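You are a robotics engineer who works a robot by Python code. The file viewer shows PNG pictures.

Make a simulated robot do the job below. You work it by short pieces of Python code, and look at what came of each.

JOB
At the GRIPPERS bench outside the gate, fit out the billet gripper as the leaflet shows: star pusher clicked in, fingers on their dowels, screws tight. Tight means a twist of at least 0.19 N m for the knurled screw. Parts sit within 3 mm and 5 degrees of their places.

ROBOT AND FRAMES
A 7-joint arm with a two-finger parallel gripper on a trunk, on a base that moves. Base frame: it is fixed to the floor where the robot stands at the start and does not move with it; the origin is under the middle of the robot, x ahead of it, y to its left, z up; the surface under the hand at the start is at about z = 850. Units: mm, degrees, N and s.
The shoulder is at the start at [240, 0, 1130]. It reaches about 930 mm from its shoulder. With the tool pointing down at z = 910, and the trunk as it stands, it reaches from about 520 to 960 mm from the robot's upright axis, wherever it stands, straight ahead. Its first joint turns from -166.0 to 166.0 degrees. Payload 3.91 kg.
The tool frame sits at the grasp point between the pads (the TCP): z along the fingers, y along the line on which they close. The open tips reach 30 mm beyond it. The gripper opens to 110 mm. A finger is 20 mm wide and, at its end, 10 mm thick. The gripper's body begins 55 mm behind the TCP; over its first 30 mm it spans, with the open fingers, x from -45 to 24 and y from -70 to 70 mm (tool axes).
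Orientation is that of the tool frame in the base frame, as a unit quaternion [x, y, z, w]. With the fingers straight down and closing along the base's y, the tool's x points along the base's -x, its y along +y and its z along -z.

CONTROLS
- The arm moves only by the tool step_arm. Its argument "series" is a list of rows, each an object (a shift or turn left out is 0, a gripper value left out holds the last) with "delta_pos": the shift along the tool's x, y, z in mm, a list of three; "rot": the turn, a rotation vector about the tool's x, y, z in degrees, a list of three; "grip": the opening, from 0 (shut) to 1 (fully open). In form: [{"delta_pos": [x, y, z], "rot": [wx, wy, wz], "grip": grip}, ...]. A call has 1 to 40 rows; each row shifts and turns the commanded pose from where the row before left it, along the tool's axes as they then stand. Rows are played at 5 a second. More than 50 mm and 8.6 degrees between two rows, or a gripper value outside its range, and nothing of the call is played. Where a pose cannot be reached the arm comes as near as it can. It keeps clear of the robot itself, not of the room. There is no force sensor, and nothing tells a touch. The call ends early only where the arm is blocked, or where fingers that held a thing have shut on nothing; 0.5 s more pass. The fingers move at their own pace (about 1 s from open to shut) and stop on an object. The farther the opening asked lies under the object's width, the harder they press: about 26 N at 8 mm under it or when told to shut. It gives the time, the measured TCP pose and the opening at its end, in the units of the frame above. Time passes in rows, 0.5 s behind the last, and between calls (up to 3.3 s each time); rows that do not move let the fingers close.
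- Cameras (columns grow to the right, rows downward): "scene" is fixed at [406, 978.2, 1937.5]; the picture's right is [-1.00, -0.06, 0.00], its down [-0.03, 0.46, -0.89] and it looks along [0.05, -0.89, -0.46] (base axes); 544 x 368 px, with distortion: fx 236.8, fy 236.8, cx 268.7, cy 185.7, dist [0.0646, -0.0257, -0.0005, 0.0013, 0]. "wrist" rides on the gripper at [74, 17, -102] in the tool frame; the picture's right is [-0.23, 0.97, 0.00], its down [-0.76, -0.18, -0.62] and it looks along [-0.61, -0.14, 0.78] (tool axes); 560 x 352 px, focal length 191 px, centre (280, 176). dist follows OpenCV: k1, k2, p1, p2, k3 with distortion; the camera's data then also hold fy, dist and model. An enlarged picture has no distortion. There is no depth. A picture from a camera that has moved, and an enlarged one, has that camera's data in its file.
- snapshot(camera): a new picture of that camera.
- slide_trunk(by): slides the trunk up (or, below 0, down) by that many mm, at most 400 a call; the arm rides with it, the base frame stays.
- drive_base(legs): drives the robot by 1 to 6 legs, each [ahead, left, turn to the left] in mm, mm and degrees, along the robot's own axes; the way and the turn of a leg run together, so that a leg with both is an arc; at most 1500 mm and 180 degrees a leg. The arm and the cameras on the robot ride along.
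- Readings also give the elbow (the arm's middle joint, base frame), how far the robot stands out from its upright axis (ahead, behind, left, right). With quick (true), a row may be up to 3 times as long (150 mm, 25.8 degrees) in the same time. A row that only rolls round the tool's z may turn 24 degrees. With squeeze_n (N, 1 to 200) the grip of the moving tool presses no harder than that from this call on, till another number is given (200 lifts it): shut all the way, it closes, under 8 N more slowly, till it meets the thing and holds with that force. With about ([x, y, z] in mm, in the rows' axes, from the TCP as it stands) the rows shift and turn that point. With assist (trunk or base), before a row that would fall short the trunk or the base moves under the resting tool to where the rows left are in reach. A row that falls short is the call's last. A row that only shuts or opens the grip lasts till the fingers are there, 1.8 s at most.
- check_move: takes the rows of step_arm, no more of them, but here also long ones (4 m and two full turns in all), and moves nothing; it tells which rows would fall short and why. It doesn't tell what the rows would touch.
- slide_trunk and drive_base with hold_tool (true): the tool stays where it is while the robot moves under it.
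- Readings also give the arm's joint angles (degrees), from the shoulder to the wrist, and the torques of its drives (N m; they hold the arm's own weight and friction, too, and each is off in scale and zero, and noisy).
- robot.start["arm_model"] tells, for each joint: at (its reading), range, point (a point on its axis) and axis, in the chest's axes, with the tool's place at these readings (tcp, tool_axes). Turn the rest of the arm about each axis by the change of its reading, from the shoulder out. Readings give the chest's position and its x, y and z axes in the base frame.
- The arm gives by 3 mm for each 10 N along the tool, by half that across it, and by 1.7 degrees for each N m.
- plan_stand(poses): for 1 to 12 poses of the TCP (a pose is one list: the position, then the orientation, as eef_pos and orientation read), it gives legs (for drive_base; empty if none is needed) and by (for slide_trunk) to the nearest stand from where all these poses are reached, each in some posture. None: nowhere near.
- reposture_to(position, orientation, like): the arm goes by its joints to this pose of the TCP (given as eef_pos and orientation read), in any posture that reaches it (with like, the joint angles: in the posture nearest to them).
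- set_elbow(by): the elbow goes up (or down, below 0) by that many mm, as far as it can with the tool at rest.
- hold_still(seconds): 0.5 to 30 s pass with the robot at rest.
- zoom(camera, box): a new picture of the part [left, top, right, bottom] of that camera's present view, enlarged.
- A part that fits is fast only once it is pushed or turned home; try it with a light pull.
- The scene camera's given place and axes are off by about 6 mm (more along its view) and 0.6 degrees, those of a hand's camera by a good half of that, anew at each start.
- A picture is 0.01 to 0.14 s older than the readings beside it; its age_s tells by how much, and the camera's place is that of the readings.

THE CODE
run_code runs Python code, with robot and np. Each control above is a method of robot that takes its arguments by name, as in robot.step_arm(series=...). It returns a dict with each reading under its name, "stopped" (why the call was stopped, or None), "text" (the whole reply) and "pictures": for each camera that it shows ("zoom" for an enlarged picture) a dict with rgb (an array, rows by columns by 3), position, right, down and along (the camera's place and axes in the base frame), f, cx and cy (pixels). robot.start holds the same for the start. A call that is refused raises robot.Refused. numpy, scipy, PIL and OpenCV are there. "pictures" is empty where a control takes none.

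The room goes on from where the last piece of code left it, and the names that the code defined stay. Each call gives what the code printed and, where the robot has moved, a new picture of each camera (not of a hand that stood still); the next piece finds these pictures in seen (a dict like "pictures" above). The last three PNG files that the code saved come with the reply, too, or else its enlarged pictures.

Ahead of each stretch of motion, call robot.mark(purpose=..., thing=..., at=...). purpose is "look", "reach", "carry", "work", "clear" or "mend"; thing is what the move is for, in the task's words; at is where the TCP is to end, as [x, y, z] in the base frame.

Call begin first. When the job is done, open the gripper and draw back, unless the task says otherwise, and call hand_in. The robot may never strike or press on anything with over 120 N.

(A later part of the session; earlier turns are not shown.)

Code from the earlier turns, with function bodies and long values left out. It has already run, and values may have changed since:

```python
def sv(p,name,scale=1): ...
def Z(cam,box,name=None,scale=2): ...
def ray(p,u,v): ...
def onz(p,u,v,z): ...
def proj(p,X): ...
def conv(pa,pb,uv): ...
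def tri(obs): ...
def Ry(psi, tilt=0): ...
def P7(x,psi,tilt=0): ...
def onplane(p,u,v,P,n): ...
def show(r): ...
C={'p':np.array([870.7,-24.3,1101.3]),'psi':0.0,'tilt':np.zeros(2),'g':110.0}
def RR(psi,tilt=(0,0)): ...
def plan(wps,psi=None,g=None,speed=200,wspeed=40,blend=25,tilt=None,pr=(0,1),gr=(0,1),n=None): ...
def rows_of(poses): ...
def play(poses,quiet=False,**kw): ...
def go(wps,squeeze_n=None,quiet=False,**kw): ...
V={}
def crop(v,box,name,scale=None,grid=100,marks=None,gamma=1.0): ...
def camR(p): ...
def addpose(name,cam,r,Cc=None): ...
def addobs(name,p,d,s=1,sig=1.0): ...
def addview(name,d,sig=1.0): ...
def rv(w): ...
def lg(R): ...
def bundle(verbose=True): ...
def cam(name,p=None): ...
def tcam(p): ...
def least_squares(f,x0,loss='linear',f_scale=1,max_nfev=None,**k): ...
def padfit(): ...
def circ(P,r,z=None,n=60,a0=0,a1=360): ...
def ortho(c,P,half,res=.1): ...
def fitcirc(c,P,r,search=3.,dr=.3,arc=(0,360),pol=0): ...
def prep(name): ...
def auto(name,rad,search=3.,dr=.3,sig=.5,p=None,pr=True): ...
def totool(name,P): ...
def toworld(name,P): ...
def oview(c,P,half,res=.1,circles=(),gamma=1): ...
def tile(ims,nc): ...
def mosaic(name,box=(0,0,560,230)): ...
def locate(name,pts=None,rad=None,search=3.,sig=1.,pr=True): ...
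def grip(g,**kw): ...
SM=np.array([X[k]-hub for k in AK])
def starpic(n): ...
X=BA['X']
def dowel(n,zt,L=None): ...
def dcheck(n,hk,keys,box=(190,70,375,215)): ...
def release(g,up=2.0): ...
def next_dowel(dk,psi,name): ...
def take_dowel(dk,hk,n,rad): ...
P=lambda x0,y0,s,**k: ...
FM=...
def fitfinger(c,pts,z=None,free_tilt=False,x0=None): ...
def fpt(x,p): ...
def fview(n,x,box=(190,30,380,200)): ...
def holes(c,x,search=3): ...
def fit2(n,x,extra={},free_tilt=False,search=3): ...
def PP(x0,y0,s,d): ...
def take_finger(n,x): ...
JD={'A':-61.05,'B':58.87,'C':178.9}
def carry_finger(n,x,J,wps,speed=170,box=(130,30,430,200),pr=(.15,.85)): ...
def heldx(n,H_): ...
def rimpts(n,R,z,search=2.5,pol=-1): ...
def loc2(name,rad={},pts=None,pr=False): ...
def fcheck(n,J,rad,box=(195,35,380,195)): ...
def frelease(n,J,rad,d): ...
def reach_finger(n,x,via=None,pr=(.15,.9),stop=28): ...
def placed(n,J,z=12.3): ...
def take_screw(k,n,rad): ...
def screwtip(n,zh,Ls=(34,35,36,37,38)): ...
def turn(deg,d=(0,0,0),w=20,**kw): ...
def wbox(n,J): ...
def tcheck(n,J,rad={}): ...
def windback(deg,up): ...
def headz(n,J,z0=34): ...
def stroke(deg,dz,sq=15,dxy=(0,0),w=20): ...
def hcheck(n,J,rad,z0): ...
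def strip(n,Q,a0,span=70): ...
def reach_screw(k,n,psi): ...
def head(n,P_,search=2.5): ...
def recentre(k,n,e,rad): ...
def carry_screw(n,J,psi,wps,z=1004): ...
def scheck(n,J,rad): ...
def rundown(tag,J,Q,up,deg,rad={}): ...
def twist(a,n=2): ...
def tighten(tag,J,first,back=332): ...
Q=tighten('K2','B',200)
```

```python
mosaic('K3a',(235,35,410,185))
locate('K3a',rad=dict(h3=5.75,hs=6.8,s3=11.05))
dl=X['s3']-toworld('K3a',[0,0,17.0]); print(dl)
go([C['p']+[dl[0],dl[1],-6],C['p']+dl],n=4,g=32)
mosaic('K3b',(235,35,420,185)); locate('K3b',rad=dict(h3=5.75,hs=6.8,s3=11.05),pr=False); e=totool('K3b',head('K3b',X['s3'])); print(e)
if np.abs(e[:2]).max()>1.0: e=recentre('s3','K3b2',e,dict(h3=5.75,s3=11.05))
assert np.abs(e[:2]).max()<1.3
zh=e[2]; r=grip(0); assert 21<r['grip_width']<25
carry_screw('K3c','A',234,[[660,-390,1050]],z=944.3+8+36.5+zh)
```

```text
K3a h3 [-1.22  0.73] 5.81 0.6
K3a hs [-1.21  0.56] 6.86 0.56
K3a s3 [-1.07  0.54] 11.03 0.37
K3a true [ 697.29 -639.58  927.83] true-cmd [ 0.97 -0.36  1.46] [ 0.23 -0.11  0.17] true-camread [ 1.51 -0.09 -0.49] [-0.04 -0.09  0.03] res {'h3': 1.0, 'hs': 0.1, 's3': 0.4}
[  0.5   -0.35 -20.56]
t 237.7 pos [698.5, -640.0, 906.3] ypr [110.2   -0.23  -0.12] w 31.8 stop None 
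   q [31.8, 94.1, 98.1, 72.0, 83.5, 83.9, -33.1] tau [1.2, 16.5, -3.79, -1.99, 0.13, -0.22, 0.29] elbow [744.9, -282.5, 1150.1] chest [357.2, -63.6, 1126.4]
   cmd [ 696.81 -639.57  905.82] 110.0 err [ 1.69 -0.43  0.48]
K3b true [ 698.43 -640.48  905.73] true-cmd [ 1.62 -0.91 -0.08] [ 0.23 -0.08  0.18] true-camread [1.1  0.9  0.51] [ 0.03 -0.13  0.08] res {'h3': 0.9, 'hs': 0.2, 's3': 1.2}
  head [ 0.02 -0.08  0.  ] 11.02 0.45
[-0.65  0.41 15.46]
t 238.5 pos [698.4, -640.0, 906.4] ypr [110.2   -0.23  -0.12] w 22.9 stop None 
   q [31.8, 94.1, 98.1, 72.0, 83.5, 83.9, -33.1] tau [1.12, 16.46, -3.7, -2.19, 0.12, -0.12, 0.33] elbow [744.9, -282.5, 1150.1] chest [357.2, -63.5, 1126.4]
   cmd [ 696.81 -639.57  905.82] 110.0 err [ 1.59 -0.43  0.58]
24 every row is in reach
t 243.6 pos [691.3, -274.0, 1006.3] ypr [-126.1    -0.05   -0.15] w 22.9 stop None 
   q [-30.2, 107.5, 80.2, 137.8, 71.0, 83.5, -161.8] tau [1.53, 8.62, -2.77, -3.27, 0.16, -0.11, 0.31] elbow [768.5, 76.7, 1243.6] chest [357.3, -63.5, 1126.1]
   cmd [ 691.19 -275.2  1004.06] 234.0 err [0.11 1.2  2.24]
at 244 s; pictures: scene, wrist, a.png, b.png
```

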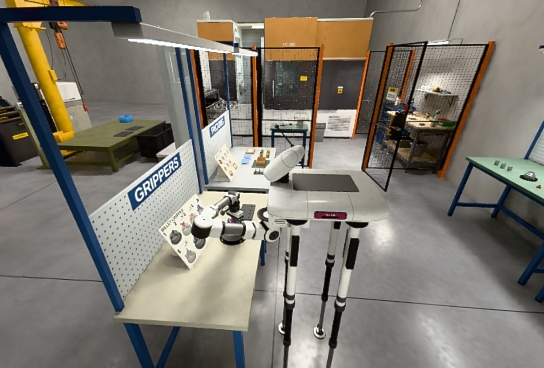

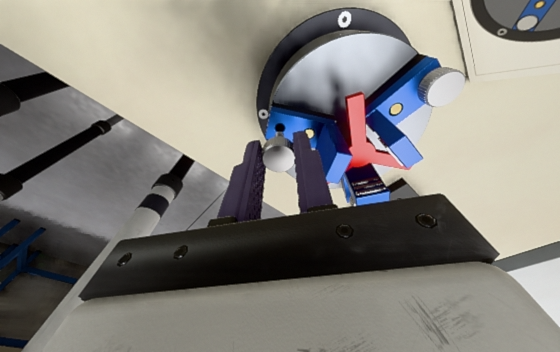

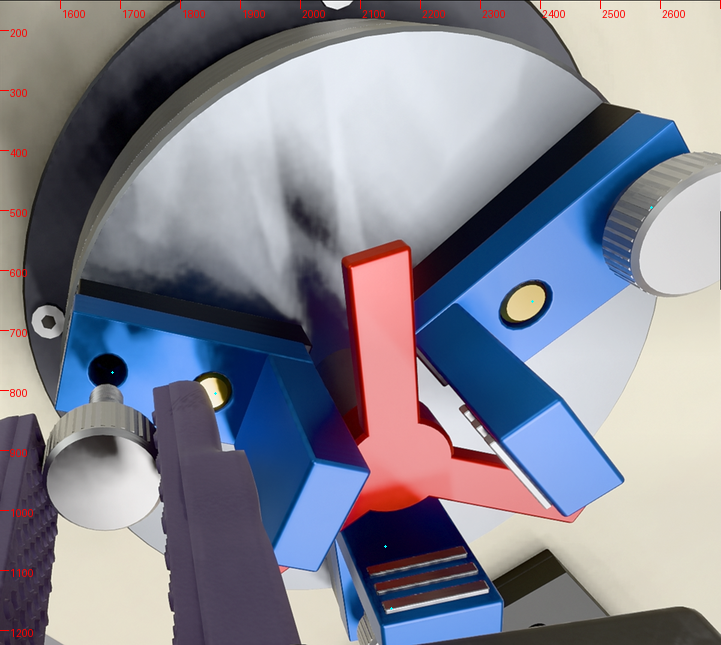

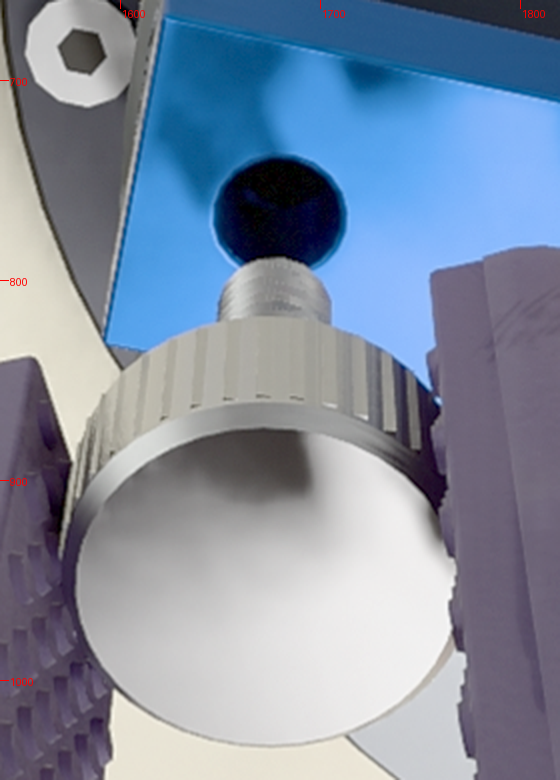

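```python
loc2('K3c',dict(Af=4.8,g1=6.05),pr=True)
h,b=screwtip('K3c',zh,(35.4,)); hT=totool('K3c',h); tT=totool('K3c',b-[0,0,.6]); e=toworld('K3c',tT)-X['Ao']; print(e)
aim=(X['Af']-X['Ao'])[:2]*.8
assert np.abs((b-h)[:2]).max()<1.3
r=go([C['p']+np.r_[aim-e[:2],-(e[2]-14.5)]],n=2)
e=scheck('K3d','A',dict(g1=6.05))
r=go([C['p']+np.r_[aim-e[:2],-.5],C['p']+np.r_[aim-e[:2],-6]],n=4,blend=1)
e=scheck('K3e','A',dict(g1=6.05))
```

```text
K3c Af [ 0.03 -0.19] 4.74 0.43
K3c g1 [-0.84 -0.34] 6.08 0.49
K3c true [ 691.47 -275.24 1005.64] true-cmd [ 0.28 -0.04  1.58] [-0.06  0.04 -0.1 ] rim 30 / 31 {'Af': 1.6, 'g1': 8.0}
  head [-0.32 -0.46  0.  ] 10.96 0.4
top [-0.7  -0.04 15.46] (np.float64(11.041602348232864), np.float64(0.3969450554903122)) [-0.56  0.01 15.46]
35.4 [  0.16  -0.08 -35.4 ] (np.float64(3.915091110279339), np.float64(0.43271042635089135))
[-1.4   0.05 22.21]
t 244.6 pos [693.4, -273.0, 997.7] ypr [-126.1    -0.05   -0.15] w 22.9 stop None 
   q [-30.3, 107.1, 81.5, 138.0, 72.2, 82.8, -161.6] tau [1.06, 8.3, -2.66, -3.31, 0.16, -0.05, 0.36] elbow [770.0, 78.7, 1236.7] chest [357.2, -63.6, 1126.1]
   cmd [ 692.72 -274.37  996.35] 234.0 err [0.68 1.37 1.35]
K3d true [ 693.62 -274.25  997.8 ] true-cmd [0.91 0.12 1.46] [-0.03  0.07 -0.23] rim 27 / 30 {'g1': 7.5}
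  tip-jawhole [ 0.74  1.07 14.37] head [ 0.6   1.13 50.37] slip [-0.  0.  0.] 10.97
t 245.9 pos [692.0, -274.0, 992.1] ypr [-126.1    -0.05   -0.15] w 22.9 stop None 
   q [-29.9, 106.2, 82.3, 138.2, 73.5, 83.0, -162.1] tau [0.88, 8.81, -2.65, -3.26, 0.18, -0.04, 0.36] elbow [775.5, 77.1, 1232.1] chest [357.3, -63.6, 1126.1]
   cmd [ 692.11 -274.56  990.35] 234.0 err [-0.11  0.56  1.75]
K3e true [ 693.04 -274.9   991.74] true-cmd [ 0.93 -0.34  1.39] [-0.03 -0.   -0.05] rim 28 / 29 {'g1': 9.0}
  tip-jawhole [0.23 0.42 8.31] head [ 0.04  0.49 44.31] slip [ 0.01 -0.03 -0.  ] 10.94
at 246 s; pictures: scene, wrist, a.png
```

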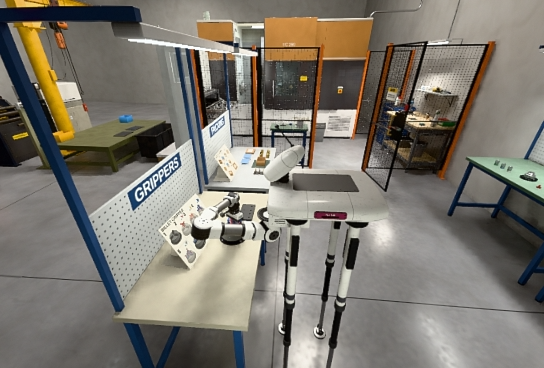

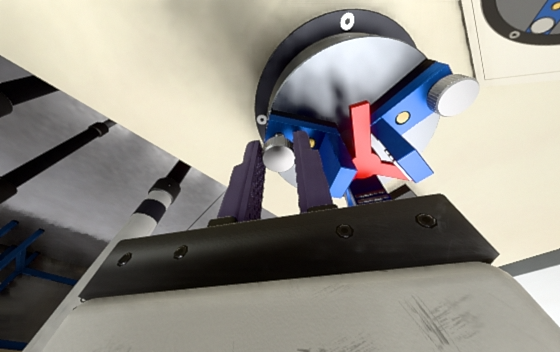

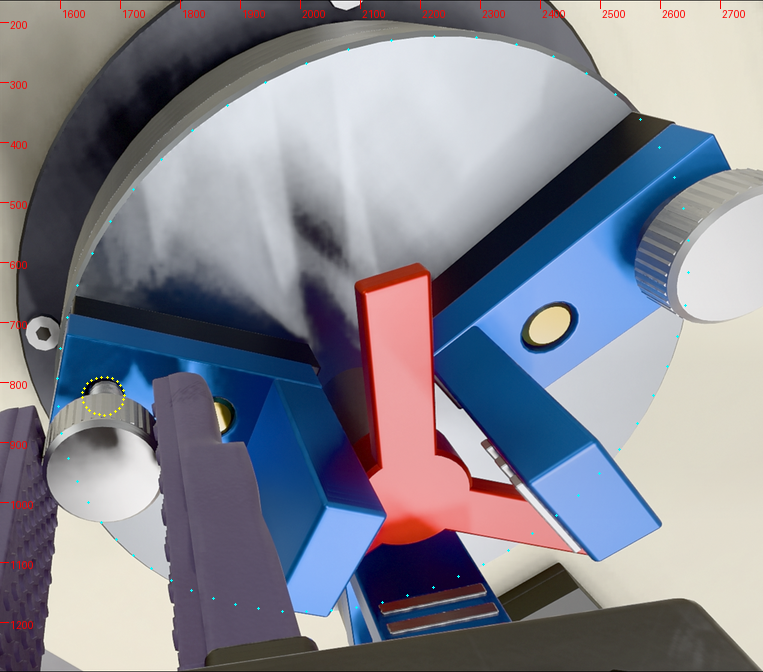

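```python
r=go([C['p']+[-.8*e[0],-.8*e[1],-(e[2]-1.8)]],n=3)
e=scheck('K3f','A',{})
robot.mark(purpose='work',thing='knurled screw',at=(C['p']+[0,0,-4.5]).tolist())
r=go([C['p']+[-e[0],-e[1],-.5],C['p']+[-e[0],-e[1],-e[2]-3]],n=3,blend=1)
e=scheck('K3g','A',{}); Q=headz('K3g','A',35.5)
```

```text
t 246.7 pos [691.7, -274.1, 985.0] ypr [-126.1    -0.1    -0.05] w 22.9 stop None 
   q [-29.7, 105.9, 83.4, 138.5, 74.5, 82.4, -162.4] tau [1.56, 8.68, -2.55, -2.99, 0.2, -0.17, 0.31] elbow [775.4, 74.4, 1226.5] chest [357.2, -63.5, 1126.1]
   cmd [ 691.93 -274.89  983.84] 234.0 err [-0.23  0.79  1.16]
K3f true [ 693.07 -274.87  985.29] true-cmd [1.14 0.03 1.45] [-0.05  0.08 -0.06] rim 25 / 31 {}
  tip-jawhole [0.17 0.44 1.86] head [ 0.04  0.51 37.86] slip [-0.03  0.    0.  ] 10.98
t 247.4 pos [693.2, -274.2, 983.7] ypr [-126.1    0.     0. ] w 22.9 stop None 
   q [-29.6, 105.8, 83.8, 138.5, 74.9, 82.2, -162.5] tau [2.59, 8.13, -1.16, -1.79, -0.41, -0.41, 0.3] elbow [772.7, 76.5, 1226.1] chest [357.1, -63.4, 1126.3]
   cmd [ 691.76 -275.33  978.98] 234.0 err [1.44 1.13 4.72]
K3g true [ 693.09 -275.15  983.46] true-cmd [1.34 0.19 4.48] [ 0.   -0.04 -0.02] rim 26 / 29 {}
  tip-jawhole [0.31 0.2  0.03] head [ 0.1   0.24 36.03] slip [0.18 0.09 0.  ] 10.96
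  head top over jaw [-0.05  0.06 35.39] r 11.02 score 0.41 in tool [-0.79 -0.01 16.11]
at 247 s; pictures: scene, wrist, a.png
```

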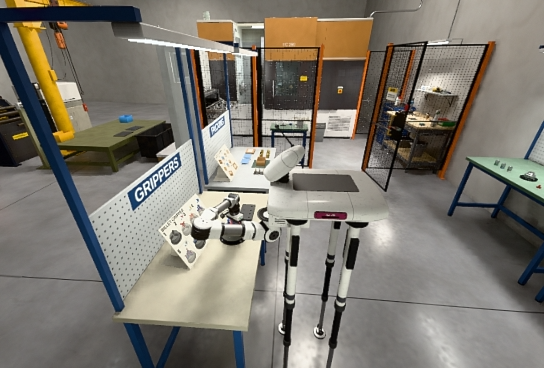

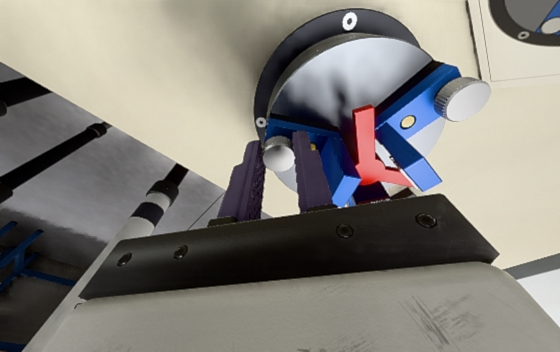

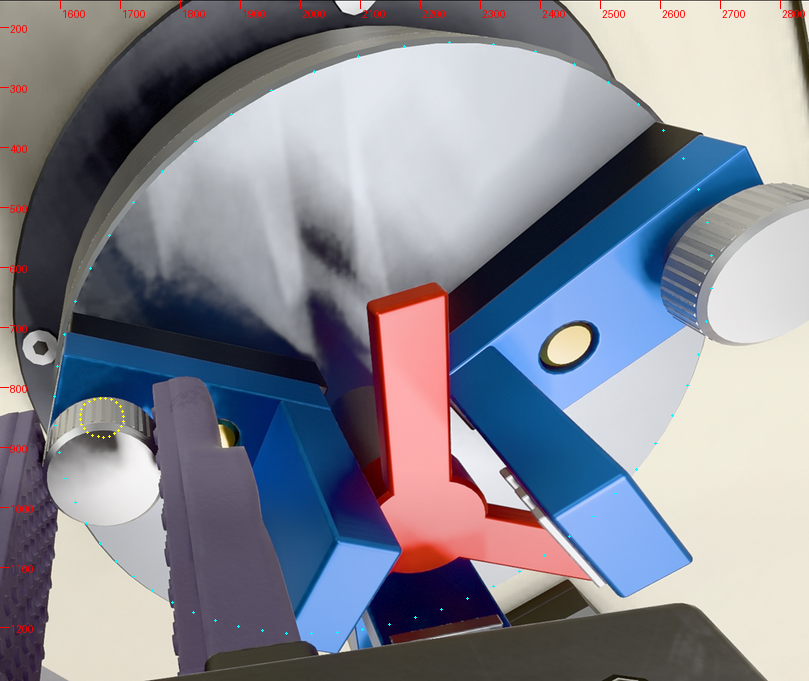

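```python
ck=robot.check_move(series=[{'rot':[0,0,22]}]*15)['text']; print(ck); assert 'every row' in ck
r=turn(-330,[-.3,-.4,-.8])
Q=hcheck('K3h','A',{},34.2); print(toworld('K3h',hT)-X['Ao'])
```

```text
every row is in reach
t 251.4 pos [690.8, -274.2, 982.4] ypr [-95.75   0.16  -0.01] w 22.7 stop None 
   q [-26.6, 88.0, 77.9, 138.4, 82.0, 99.7, 163.6] tau [2.66, 8.11, -1.46, -2.23, 0.29, -0.64, 0.3] elbow [793.8, 66.1, 1122.6] chest [356.0, -64.7, 1127.7]
   cmd [ 691.46 -275.73  978.18] -96.0 err [-0.66  1.53  4.22]
K3h true [ 692.96 -275.09  982.17] true-cmd [1.51 0.64 3.99] [0.2  0.12 0.24] rim 23 / 23 {}
  head top over jaw [ 0.09 -0.03 33.99] r 11.07 score 0.46 in tool [-0.86 -0.07 16.21]
[ 0.2   0.26 34.74]
at 251 s; pictures: scene, wrist, a.png
```

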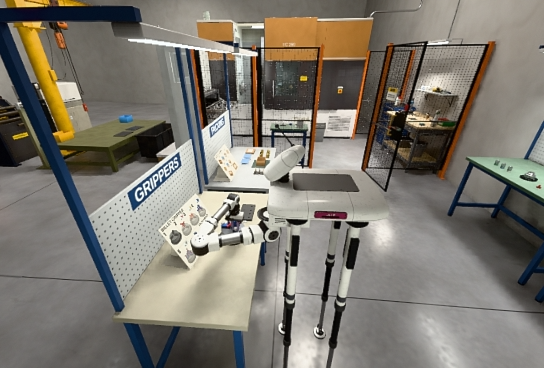

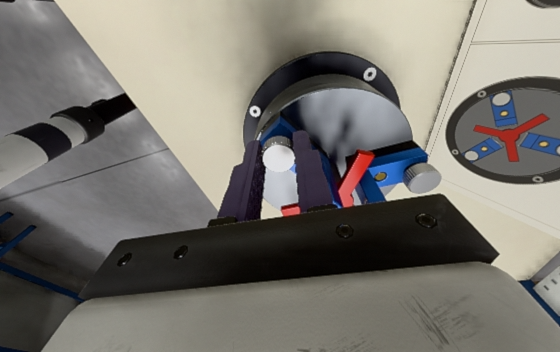

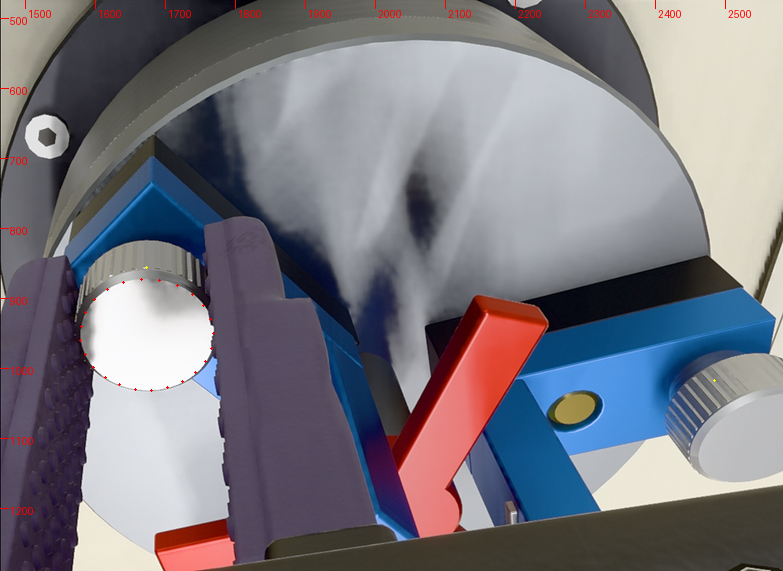

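```python
Q=rundown('K3','A',Q,4.3,332)
```

```text
t 255.5 pos [690.2, -272.9, 984.2] ypr [-124.05    0.05    0.15] w 30.7 stop None 
   q [-30.0, 109.7, 85.0, 138.6, 73.2, 78.6, -163.7] tau [1.38, 8.6, -2.65, -3.24, 0.09, -0.11, 0.28] elbow [767.1, 72.2, 1252.6] chest [356.7, -65.4, 1125.2]
   cmd [ 691.46 -275.73  982.48] 236.0 err [-1.26  2.83  1.72]
t 259.9 pos [691.7, -273.8, 982.6] ypr [-95.75   0.08   0.08] w 22.8 stop None 
   q [-26.6, 89.0, 77.3, 138.5, 81.2, 99.3, 163.5] tau [2.18, 8.52, -2.63, -1.43, -0.5, -0.59, 0.3] elbow [794.1, 65.7, 1125.9] chest [356.7, -64.9, 1123.8]
   cmd [ 691.46 -275.73  981.33] -96.0 err [0.24 1.93 1.27]
K3r0 true [ 692.91 -275.56  982.23] true-cmd [1.45 0.18 0.91] [ 0.12 -0.03  0.19] rim 24 / 25 {}
  head top over jaw [ 0.14 -0.05 32.7 ] r 11.08 score 0.47 in tool [-0.39 -0.05 17.57]
t 263.9 pos [691.2, -277.1, 982.8] ypr [-123.79   -0.26   -0.01] w 30.4 stop None 
   q [-29.7, 110.5, 85.8, 138.4, 73.1, 77.3, -163.7] tau [1.23, 8.48, -2.47, -3.4, 0.11, -0.08, 0.37] elbow [766.8, 71.7, 1253.3] chest [357.6, -66.0, 1127.4]
   cmd [ 691.46 -275.73  981.33] 236.0 err [-0.26 -1.37  1.47]
t 268.8 pos [692.0, -275.7, 981.3] ypr [-95.84  -0.32   0.02] w 22.6 stop None 
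   q [-26.7, 89.2, 78.0, 138.5, 81.6, 98.3, 163.5] tau [0.44, 9.41, -2.64, -2.13, 0.04, 0.51, 0.34] elbow [792.4, 66.6, 1130.2] chest [356.4, -65.6, 1124.8]
   cmd [ 691.46 -275.73  980.18] -96.0 err [0.54 0.03 1.12]
K3r1 true [ 692.59 -277.15  981.11] true-cmd [ 1.14 -1.41  0.93] [-0.26 -0.16  0.23] rim 23 / 25 {}
  head top over jaw [ 0.03 -0.01 31.46] r 11.09 score 0.44 in tool [ 1.37 -0.06 17.68]
t 273.1 pos [690.6, -273.8, 980.3] ypr [-123.79    0.1     0.05] w 30.6 stop None 
   q [-29.8, 111.1, 86.2, 138.7, 73.0, 76.7, -163.7] tau [1.04, 8.07, -2.81, -2.93, 0.04, -0.17, 0.38] elbow [766.9, 73.0, 1257.8] chest [356.6, -65.0, 1126.6]
   cmd [ 691.46 -275.73  980.18] 236.0 err [-0.86  1.93  0.12]
t 278.2 pos [692.1, -275.5, 979.5] ypr [-95.75  -0.16   0.01] w 22.5 stop None 
   q [-27.0, 90.0, 78.7, 138.6, 81.5, 97.4, 163.8] tau [0.91, 10.32, -4.5, -2.4, 0.15, -0.13, 0.27] elbow [791.3, 68.5, 1130.7] chest [356.9, -65.4, 1127.0]
   cmd [ 691.46 -275.73  979.03] -96.0 err [0.64 0.23 0.47]
K3r2 true [ 692.66 -276.25  979.48] true-cmd [ 1.2  -0.52  0.45] [-0.09 -0.01  0.24] rim 22 / 22 {}
  head top over jaw [-0.02  0.01 30.51] r 11.07 score 0.46 in tool [ 0.44 -0.04 17.  ]
at 278 s; pictures: scene, wrist, a.png
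```

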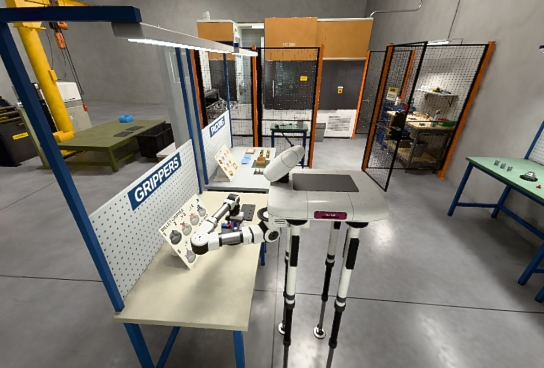

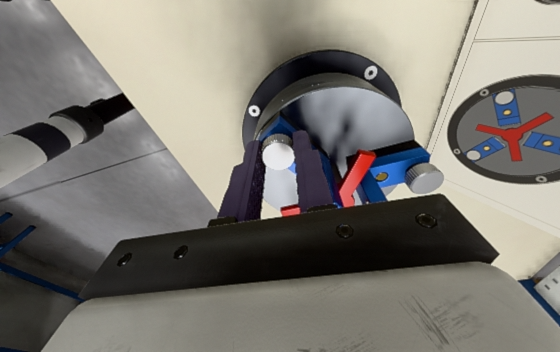

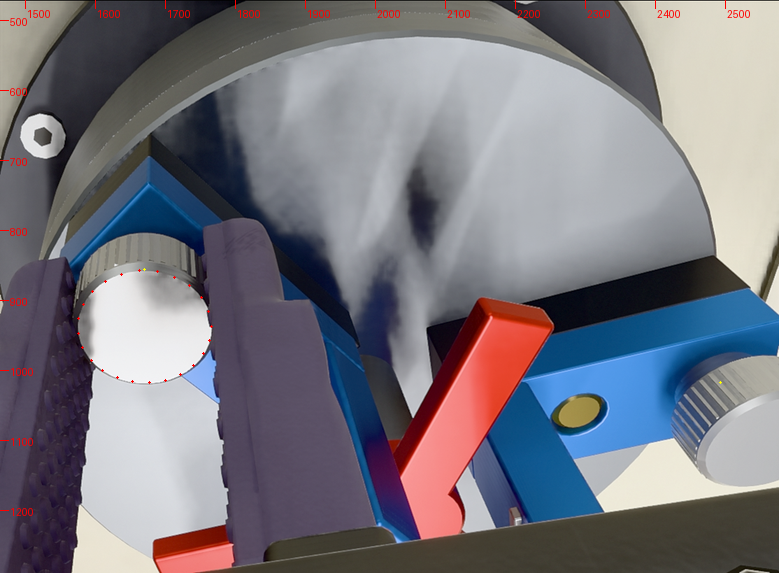

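```python
Q=tighten('K3','A',208,back=292)
```

```text
t 281.9 pos [691.7, -273.3, 981.3] ypr [-163.79   -0.11   -0.02] w 30.6 stop None 
   q [-29.6, 108.0, 85.0, 138.6, 74.3, 79.8, -124.6] tau [1.56, 8.84, -2.5, -2.92, 0.22, -0.14, 0.38] elbow [774.5, 73.7, 1239.6] chest [356.7, -65.3, 1127.0]
   cmd [ 691.46 -275.73  979.03] 196.0 err [0.24 2.43 2.27]
t 285.9 pos [691.3, -273.2, 980.9] ypr [-11.71  -0.1    0.13] w 22.8 stop None 
   q [-26.9, 89.7, 78.8, 138.7, 81.7, 97.7, 79.5] tau [2.2, 9.14, -2.18, -2.42, 0.48, -0.7, 0.31] elbow [793.7, 68.3, 1132.2] chest [356.8, -65.0, 1128.3]
   cmd [ 691.46 -275.73  978.63] -12.0 err [-0.16  2.53  2.27]
t 286.7 pos [691.3, -276.0, 980.3] ypr [-59.59   0.06   0.1 ] w 22.8 stop None 
   q [-26.9, 90.0, 78.6, 138.4, 81.3, 97.6, 127.6] tau [1.94, 9.58, -2.8, -2.03, 0.06, -0.47, 0.48] elbow [793.7, 68.3, 1132.2] chest [357.0, -65.1, 1124.8]
   cmd [ 691.46 -275.73  978.63] -60.0 err [-0.16 -0.27  1.67]
K3t0 true [ 693.06 -276.13  980.23] true-cmd [ 1.6  -0.4   1.61] [0.12 0.03 0.43] rim 41 / 41 {}
  head top over jaw [ 0.16  0.04 30.3 ] r 11.04 score 0.4 in tool [ 0.35 -0.03 17.97]
t 287.5 pos [691.0, -276.5, 980.4] ypr [-90.89  -0.08  -0.08] w 22.7 stop None 
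   q [-26.5, 88.3, 77.9, 138.4, 82.0, 99.3, 158.6] tau [1.39, 9.47, -2.74, -2.21, 0.34, 0.16, 0.56] elbow [794.0, 64.5, 1123.6] chest [356.8, -65.2, 1124.8]
   cmd [ 691.46 -275.73  978.63] -91.5 err [-0.46 -0.77  1.77]
K3t1 true [ 692.77 -276.57  980.18] true-cmd [ 1.32 -0.84  1.56] [-0.02 -0.01  0.6 ] rim 23 / 23 {}
  head top over jaw [ 0.03 -0.01 29.98] r 11.08 score 0.51 in tool [ 0.72 -0.08 18.23]
at 288 s; pictures: scene, wrist, a.png, b.png
```

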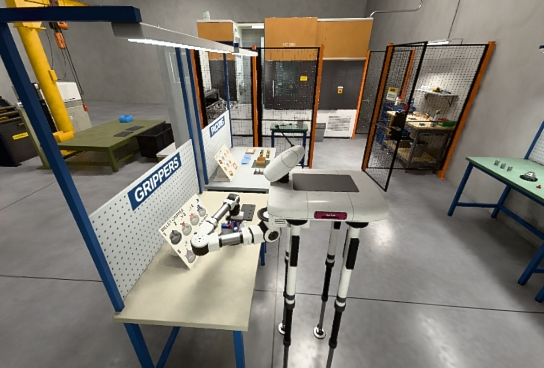

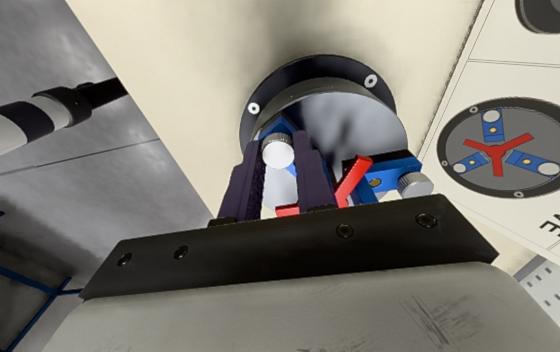

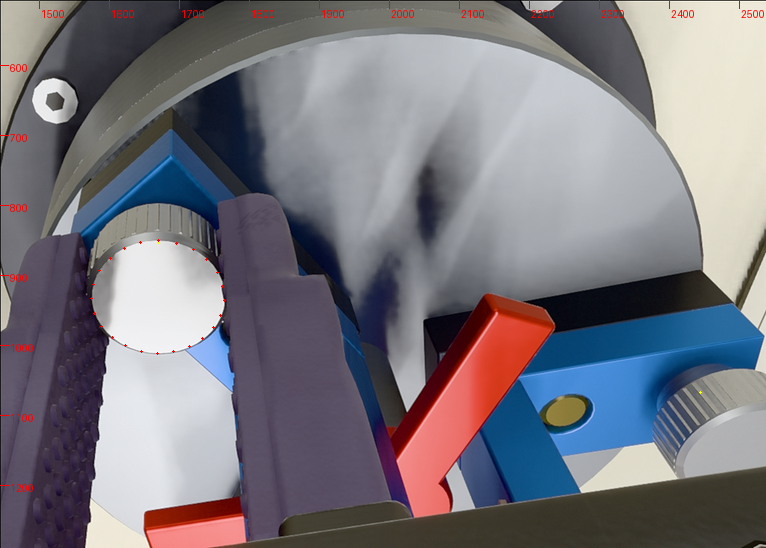

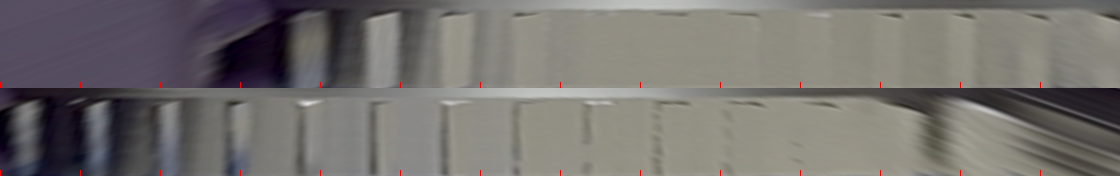

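```python
p0=C['p'].copy(); end=[735.,-245.,1125.]
ps=plan([[p0[0],p0[1],1065],end],psi=-75,pr=(.4,1),g=80,gr=(.6,1),speed=130,blend=25)
ck=robot.check_move(series=rows_of(ps))['text']; print(ck); assert 'every row' in ck
robot.mark(purpose='clear',thing='knurled screw',at=end)
grip(31,quiet=True); r=play(ps)
mosaic('E',(215,100,345,215)); loc2('E',{}); c=cam('E'); mk=[]
for J in 'ABC':
    mk.append((proj(c,fpt(np.r_[X[J+'i']+[0,0,12.2],JD[J],0,0],list(FM.values()))),'yellow')); mk.append((proj(c,circ(X[J+'o']+[0,0,30.1],11,n=16)),'cyan'))
mk.append((proj(c,X['H']+[0,0,46]+SM@rv([0,0,.2]).T),'cyan'))
crop(V['E'],V['E']['box'],'a.png',1.5,marks=mk,gamma=.8)
sp=Z('scene',[205,205,265,250],'b.png'); sp2=Z('scene',[110,175,290,335],'c.png')
```

```text
every row is in reach
t 290.6 pos [734.0, -243.9, 1129.6] ypr [-74.89  -0.16  -0.02] w 80.2 stop None 
   q [-34.3, 105.2, 61.5, 125.8, 60.4, 102.6, 156.1] tau [1.37, 9.74, -2.76, -4.04, 0.04, -0.01, 0.31] elbow [756.8, 103.3, 1237.1] chest [356.9, -66.4, 1127.2]
   cmd [ 735. -245. 1125.] -75.0 err [-1.   1.1  4.6]
E true [ 735.89 -245.79 1128.16] true-cmd [ 0.89 -0.79  3.16] [-0.16 -0.06  0.12] rim 35 / 35 {}
at 291 s; pictures: scene, wrist, a.png, b.png, c.png
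```

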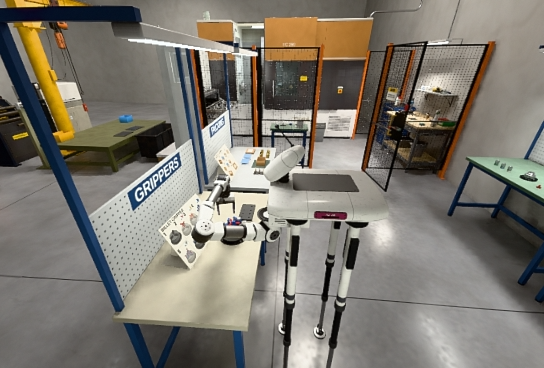

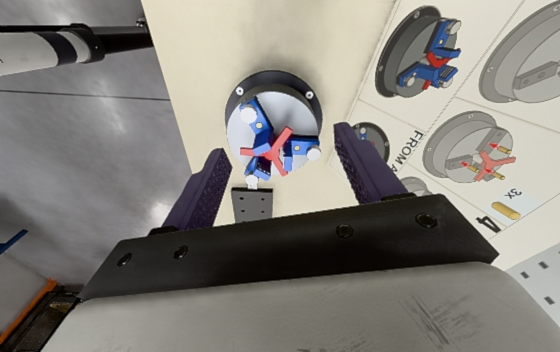

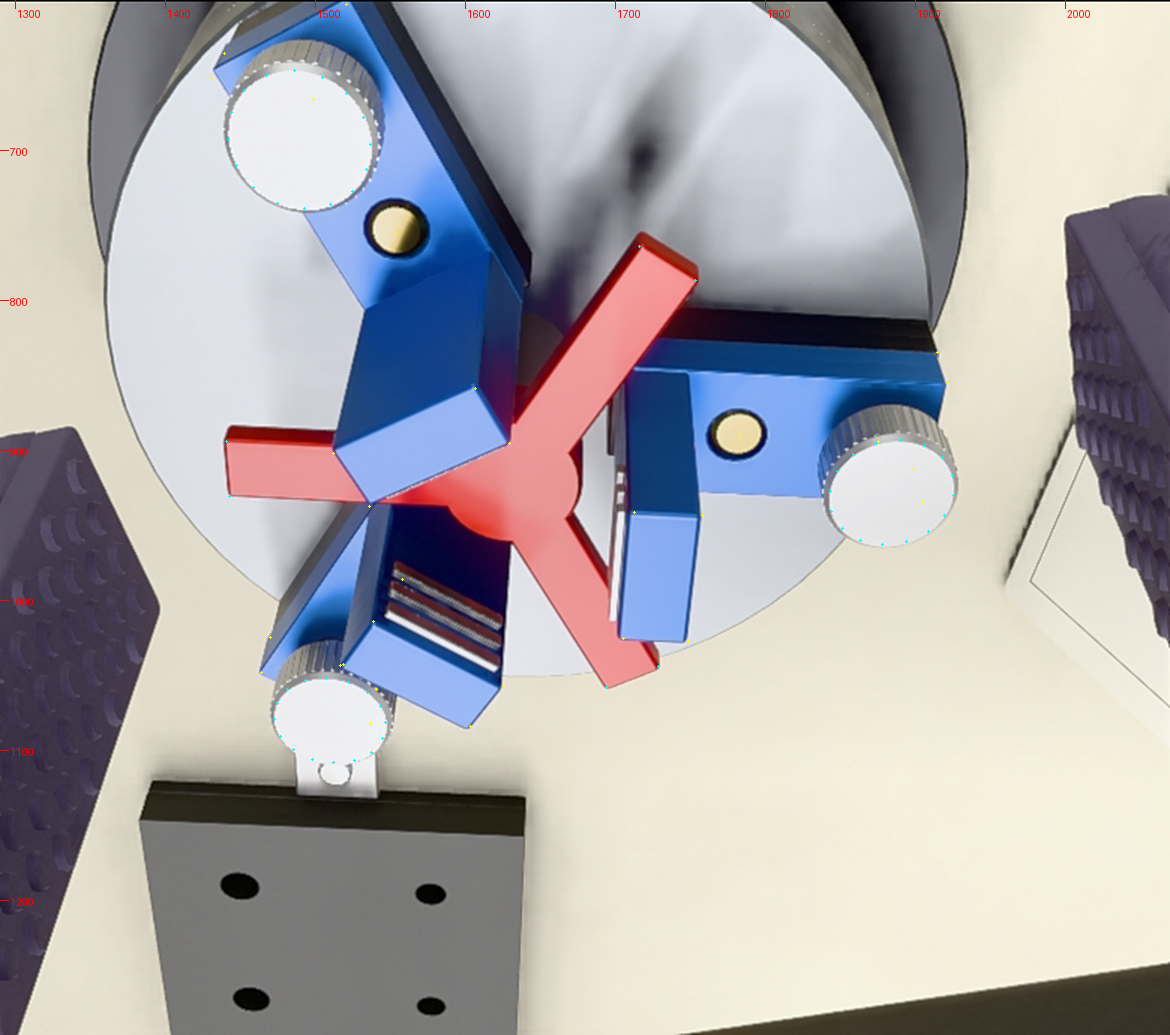

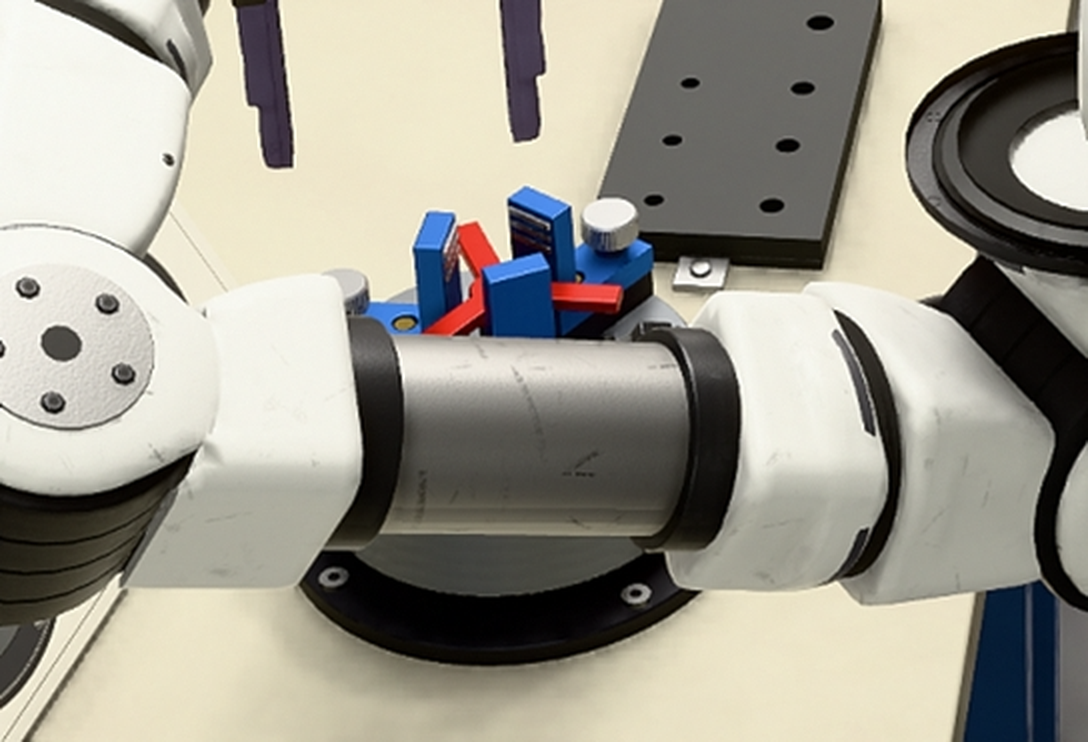

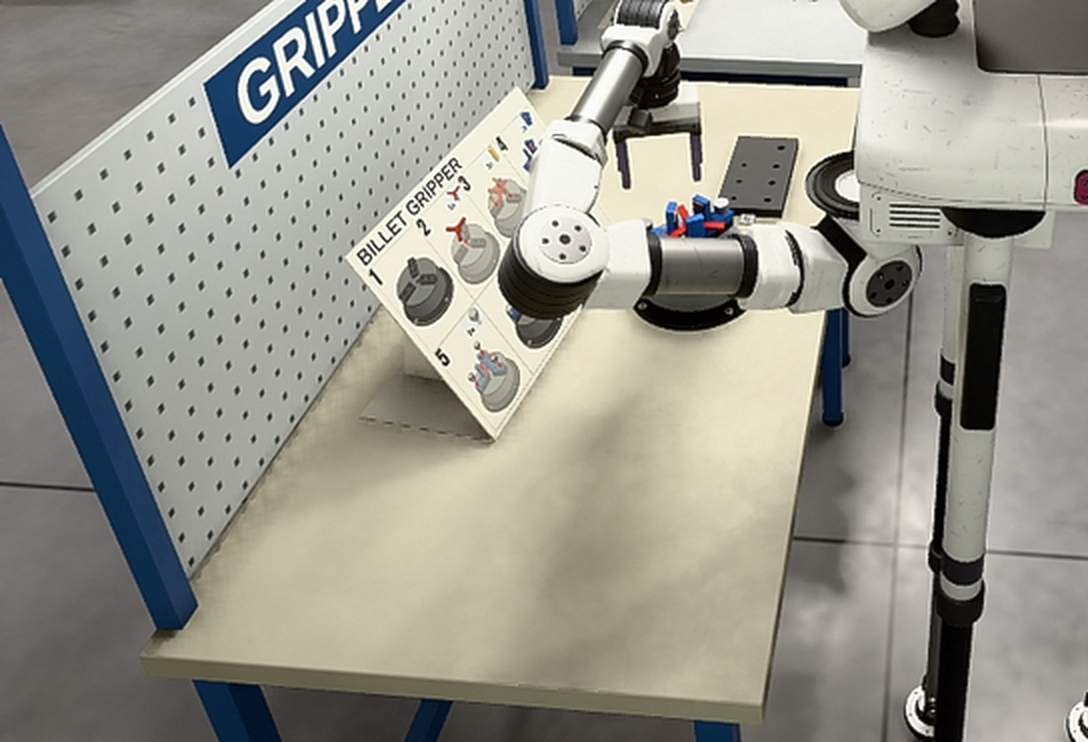

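Request:
hand_in()

```text
Handed in.
```

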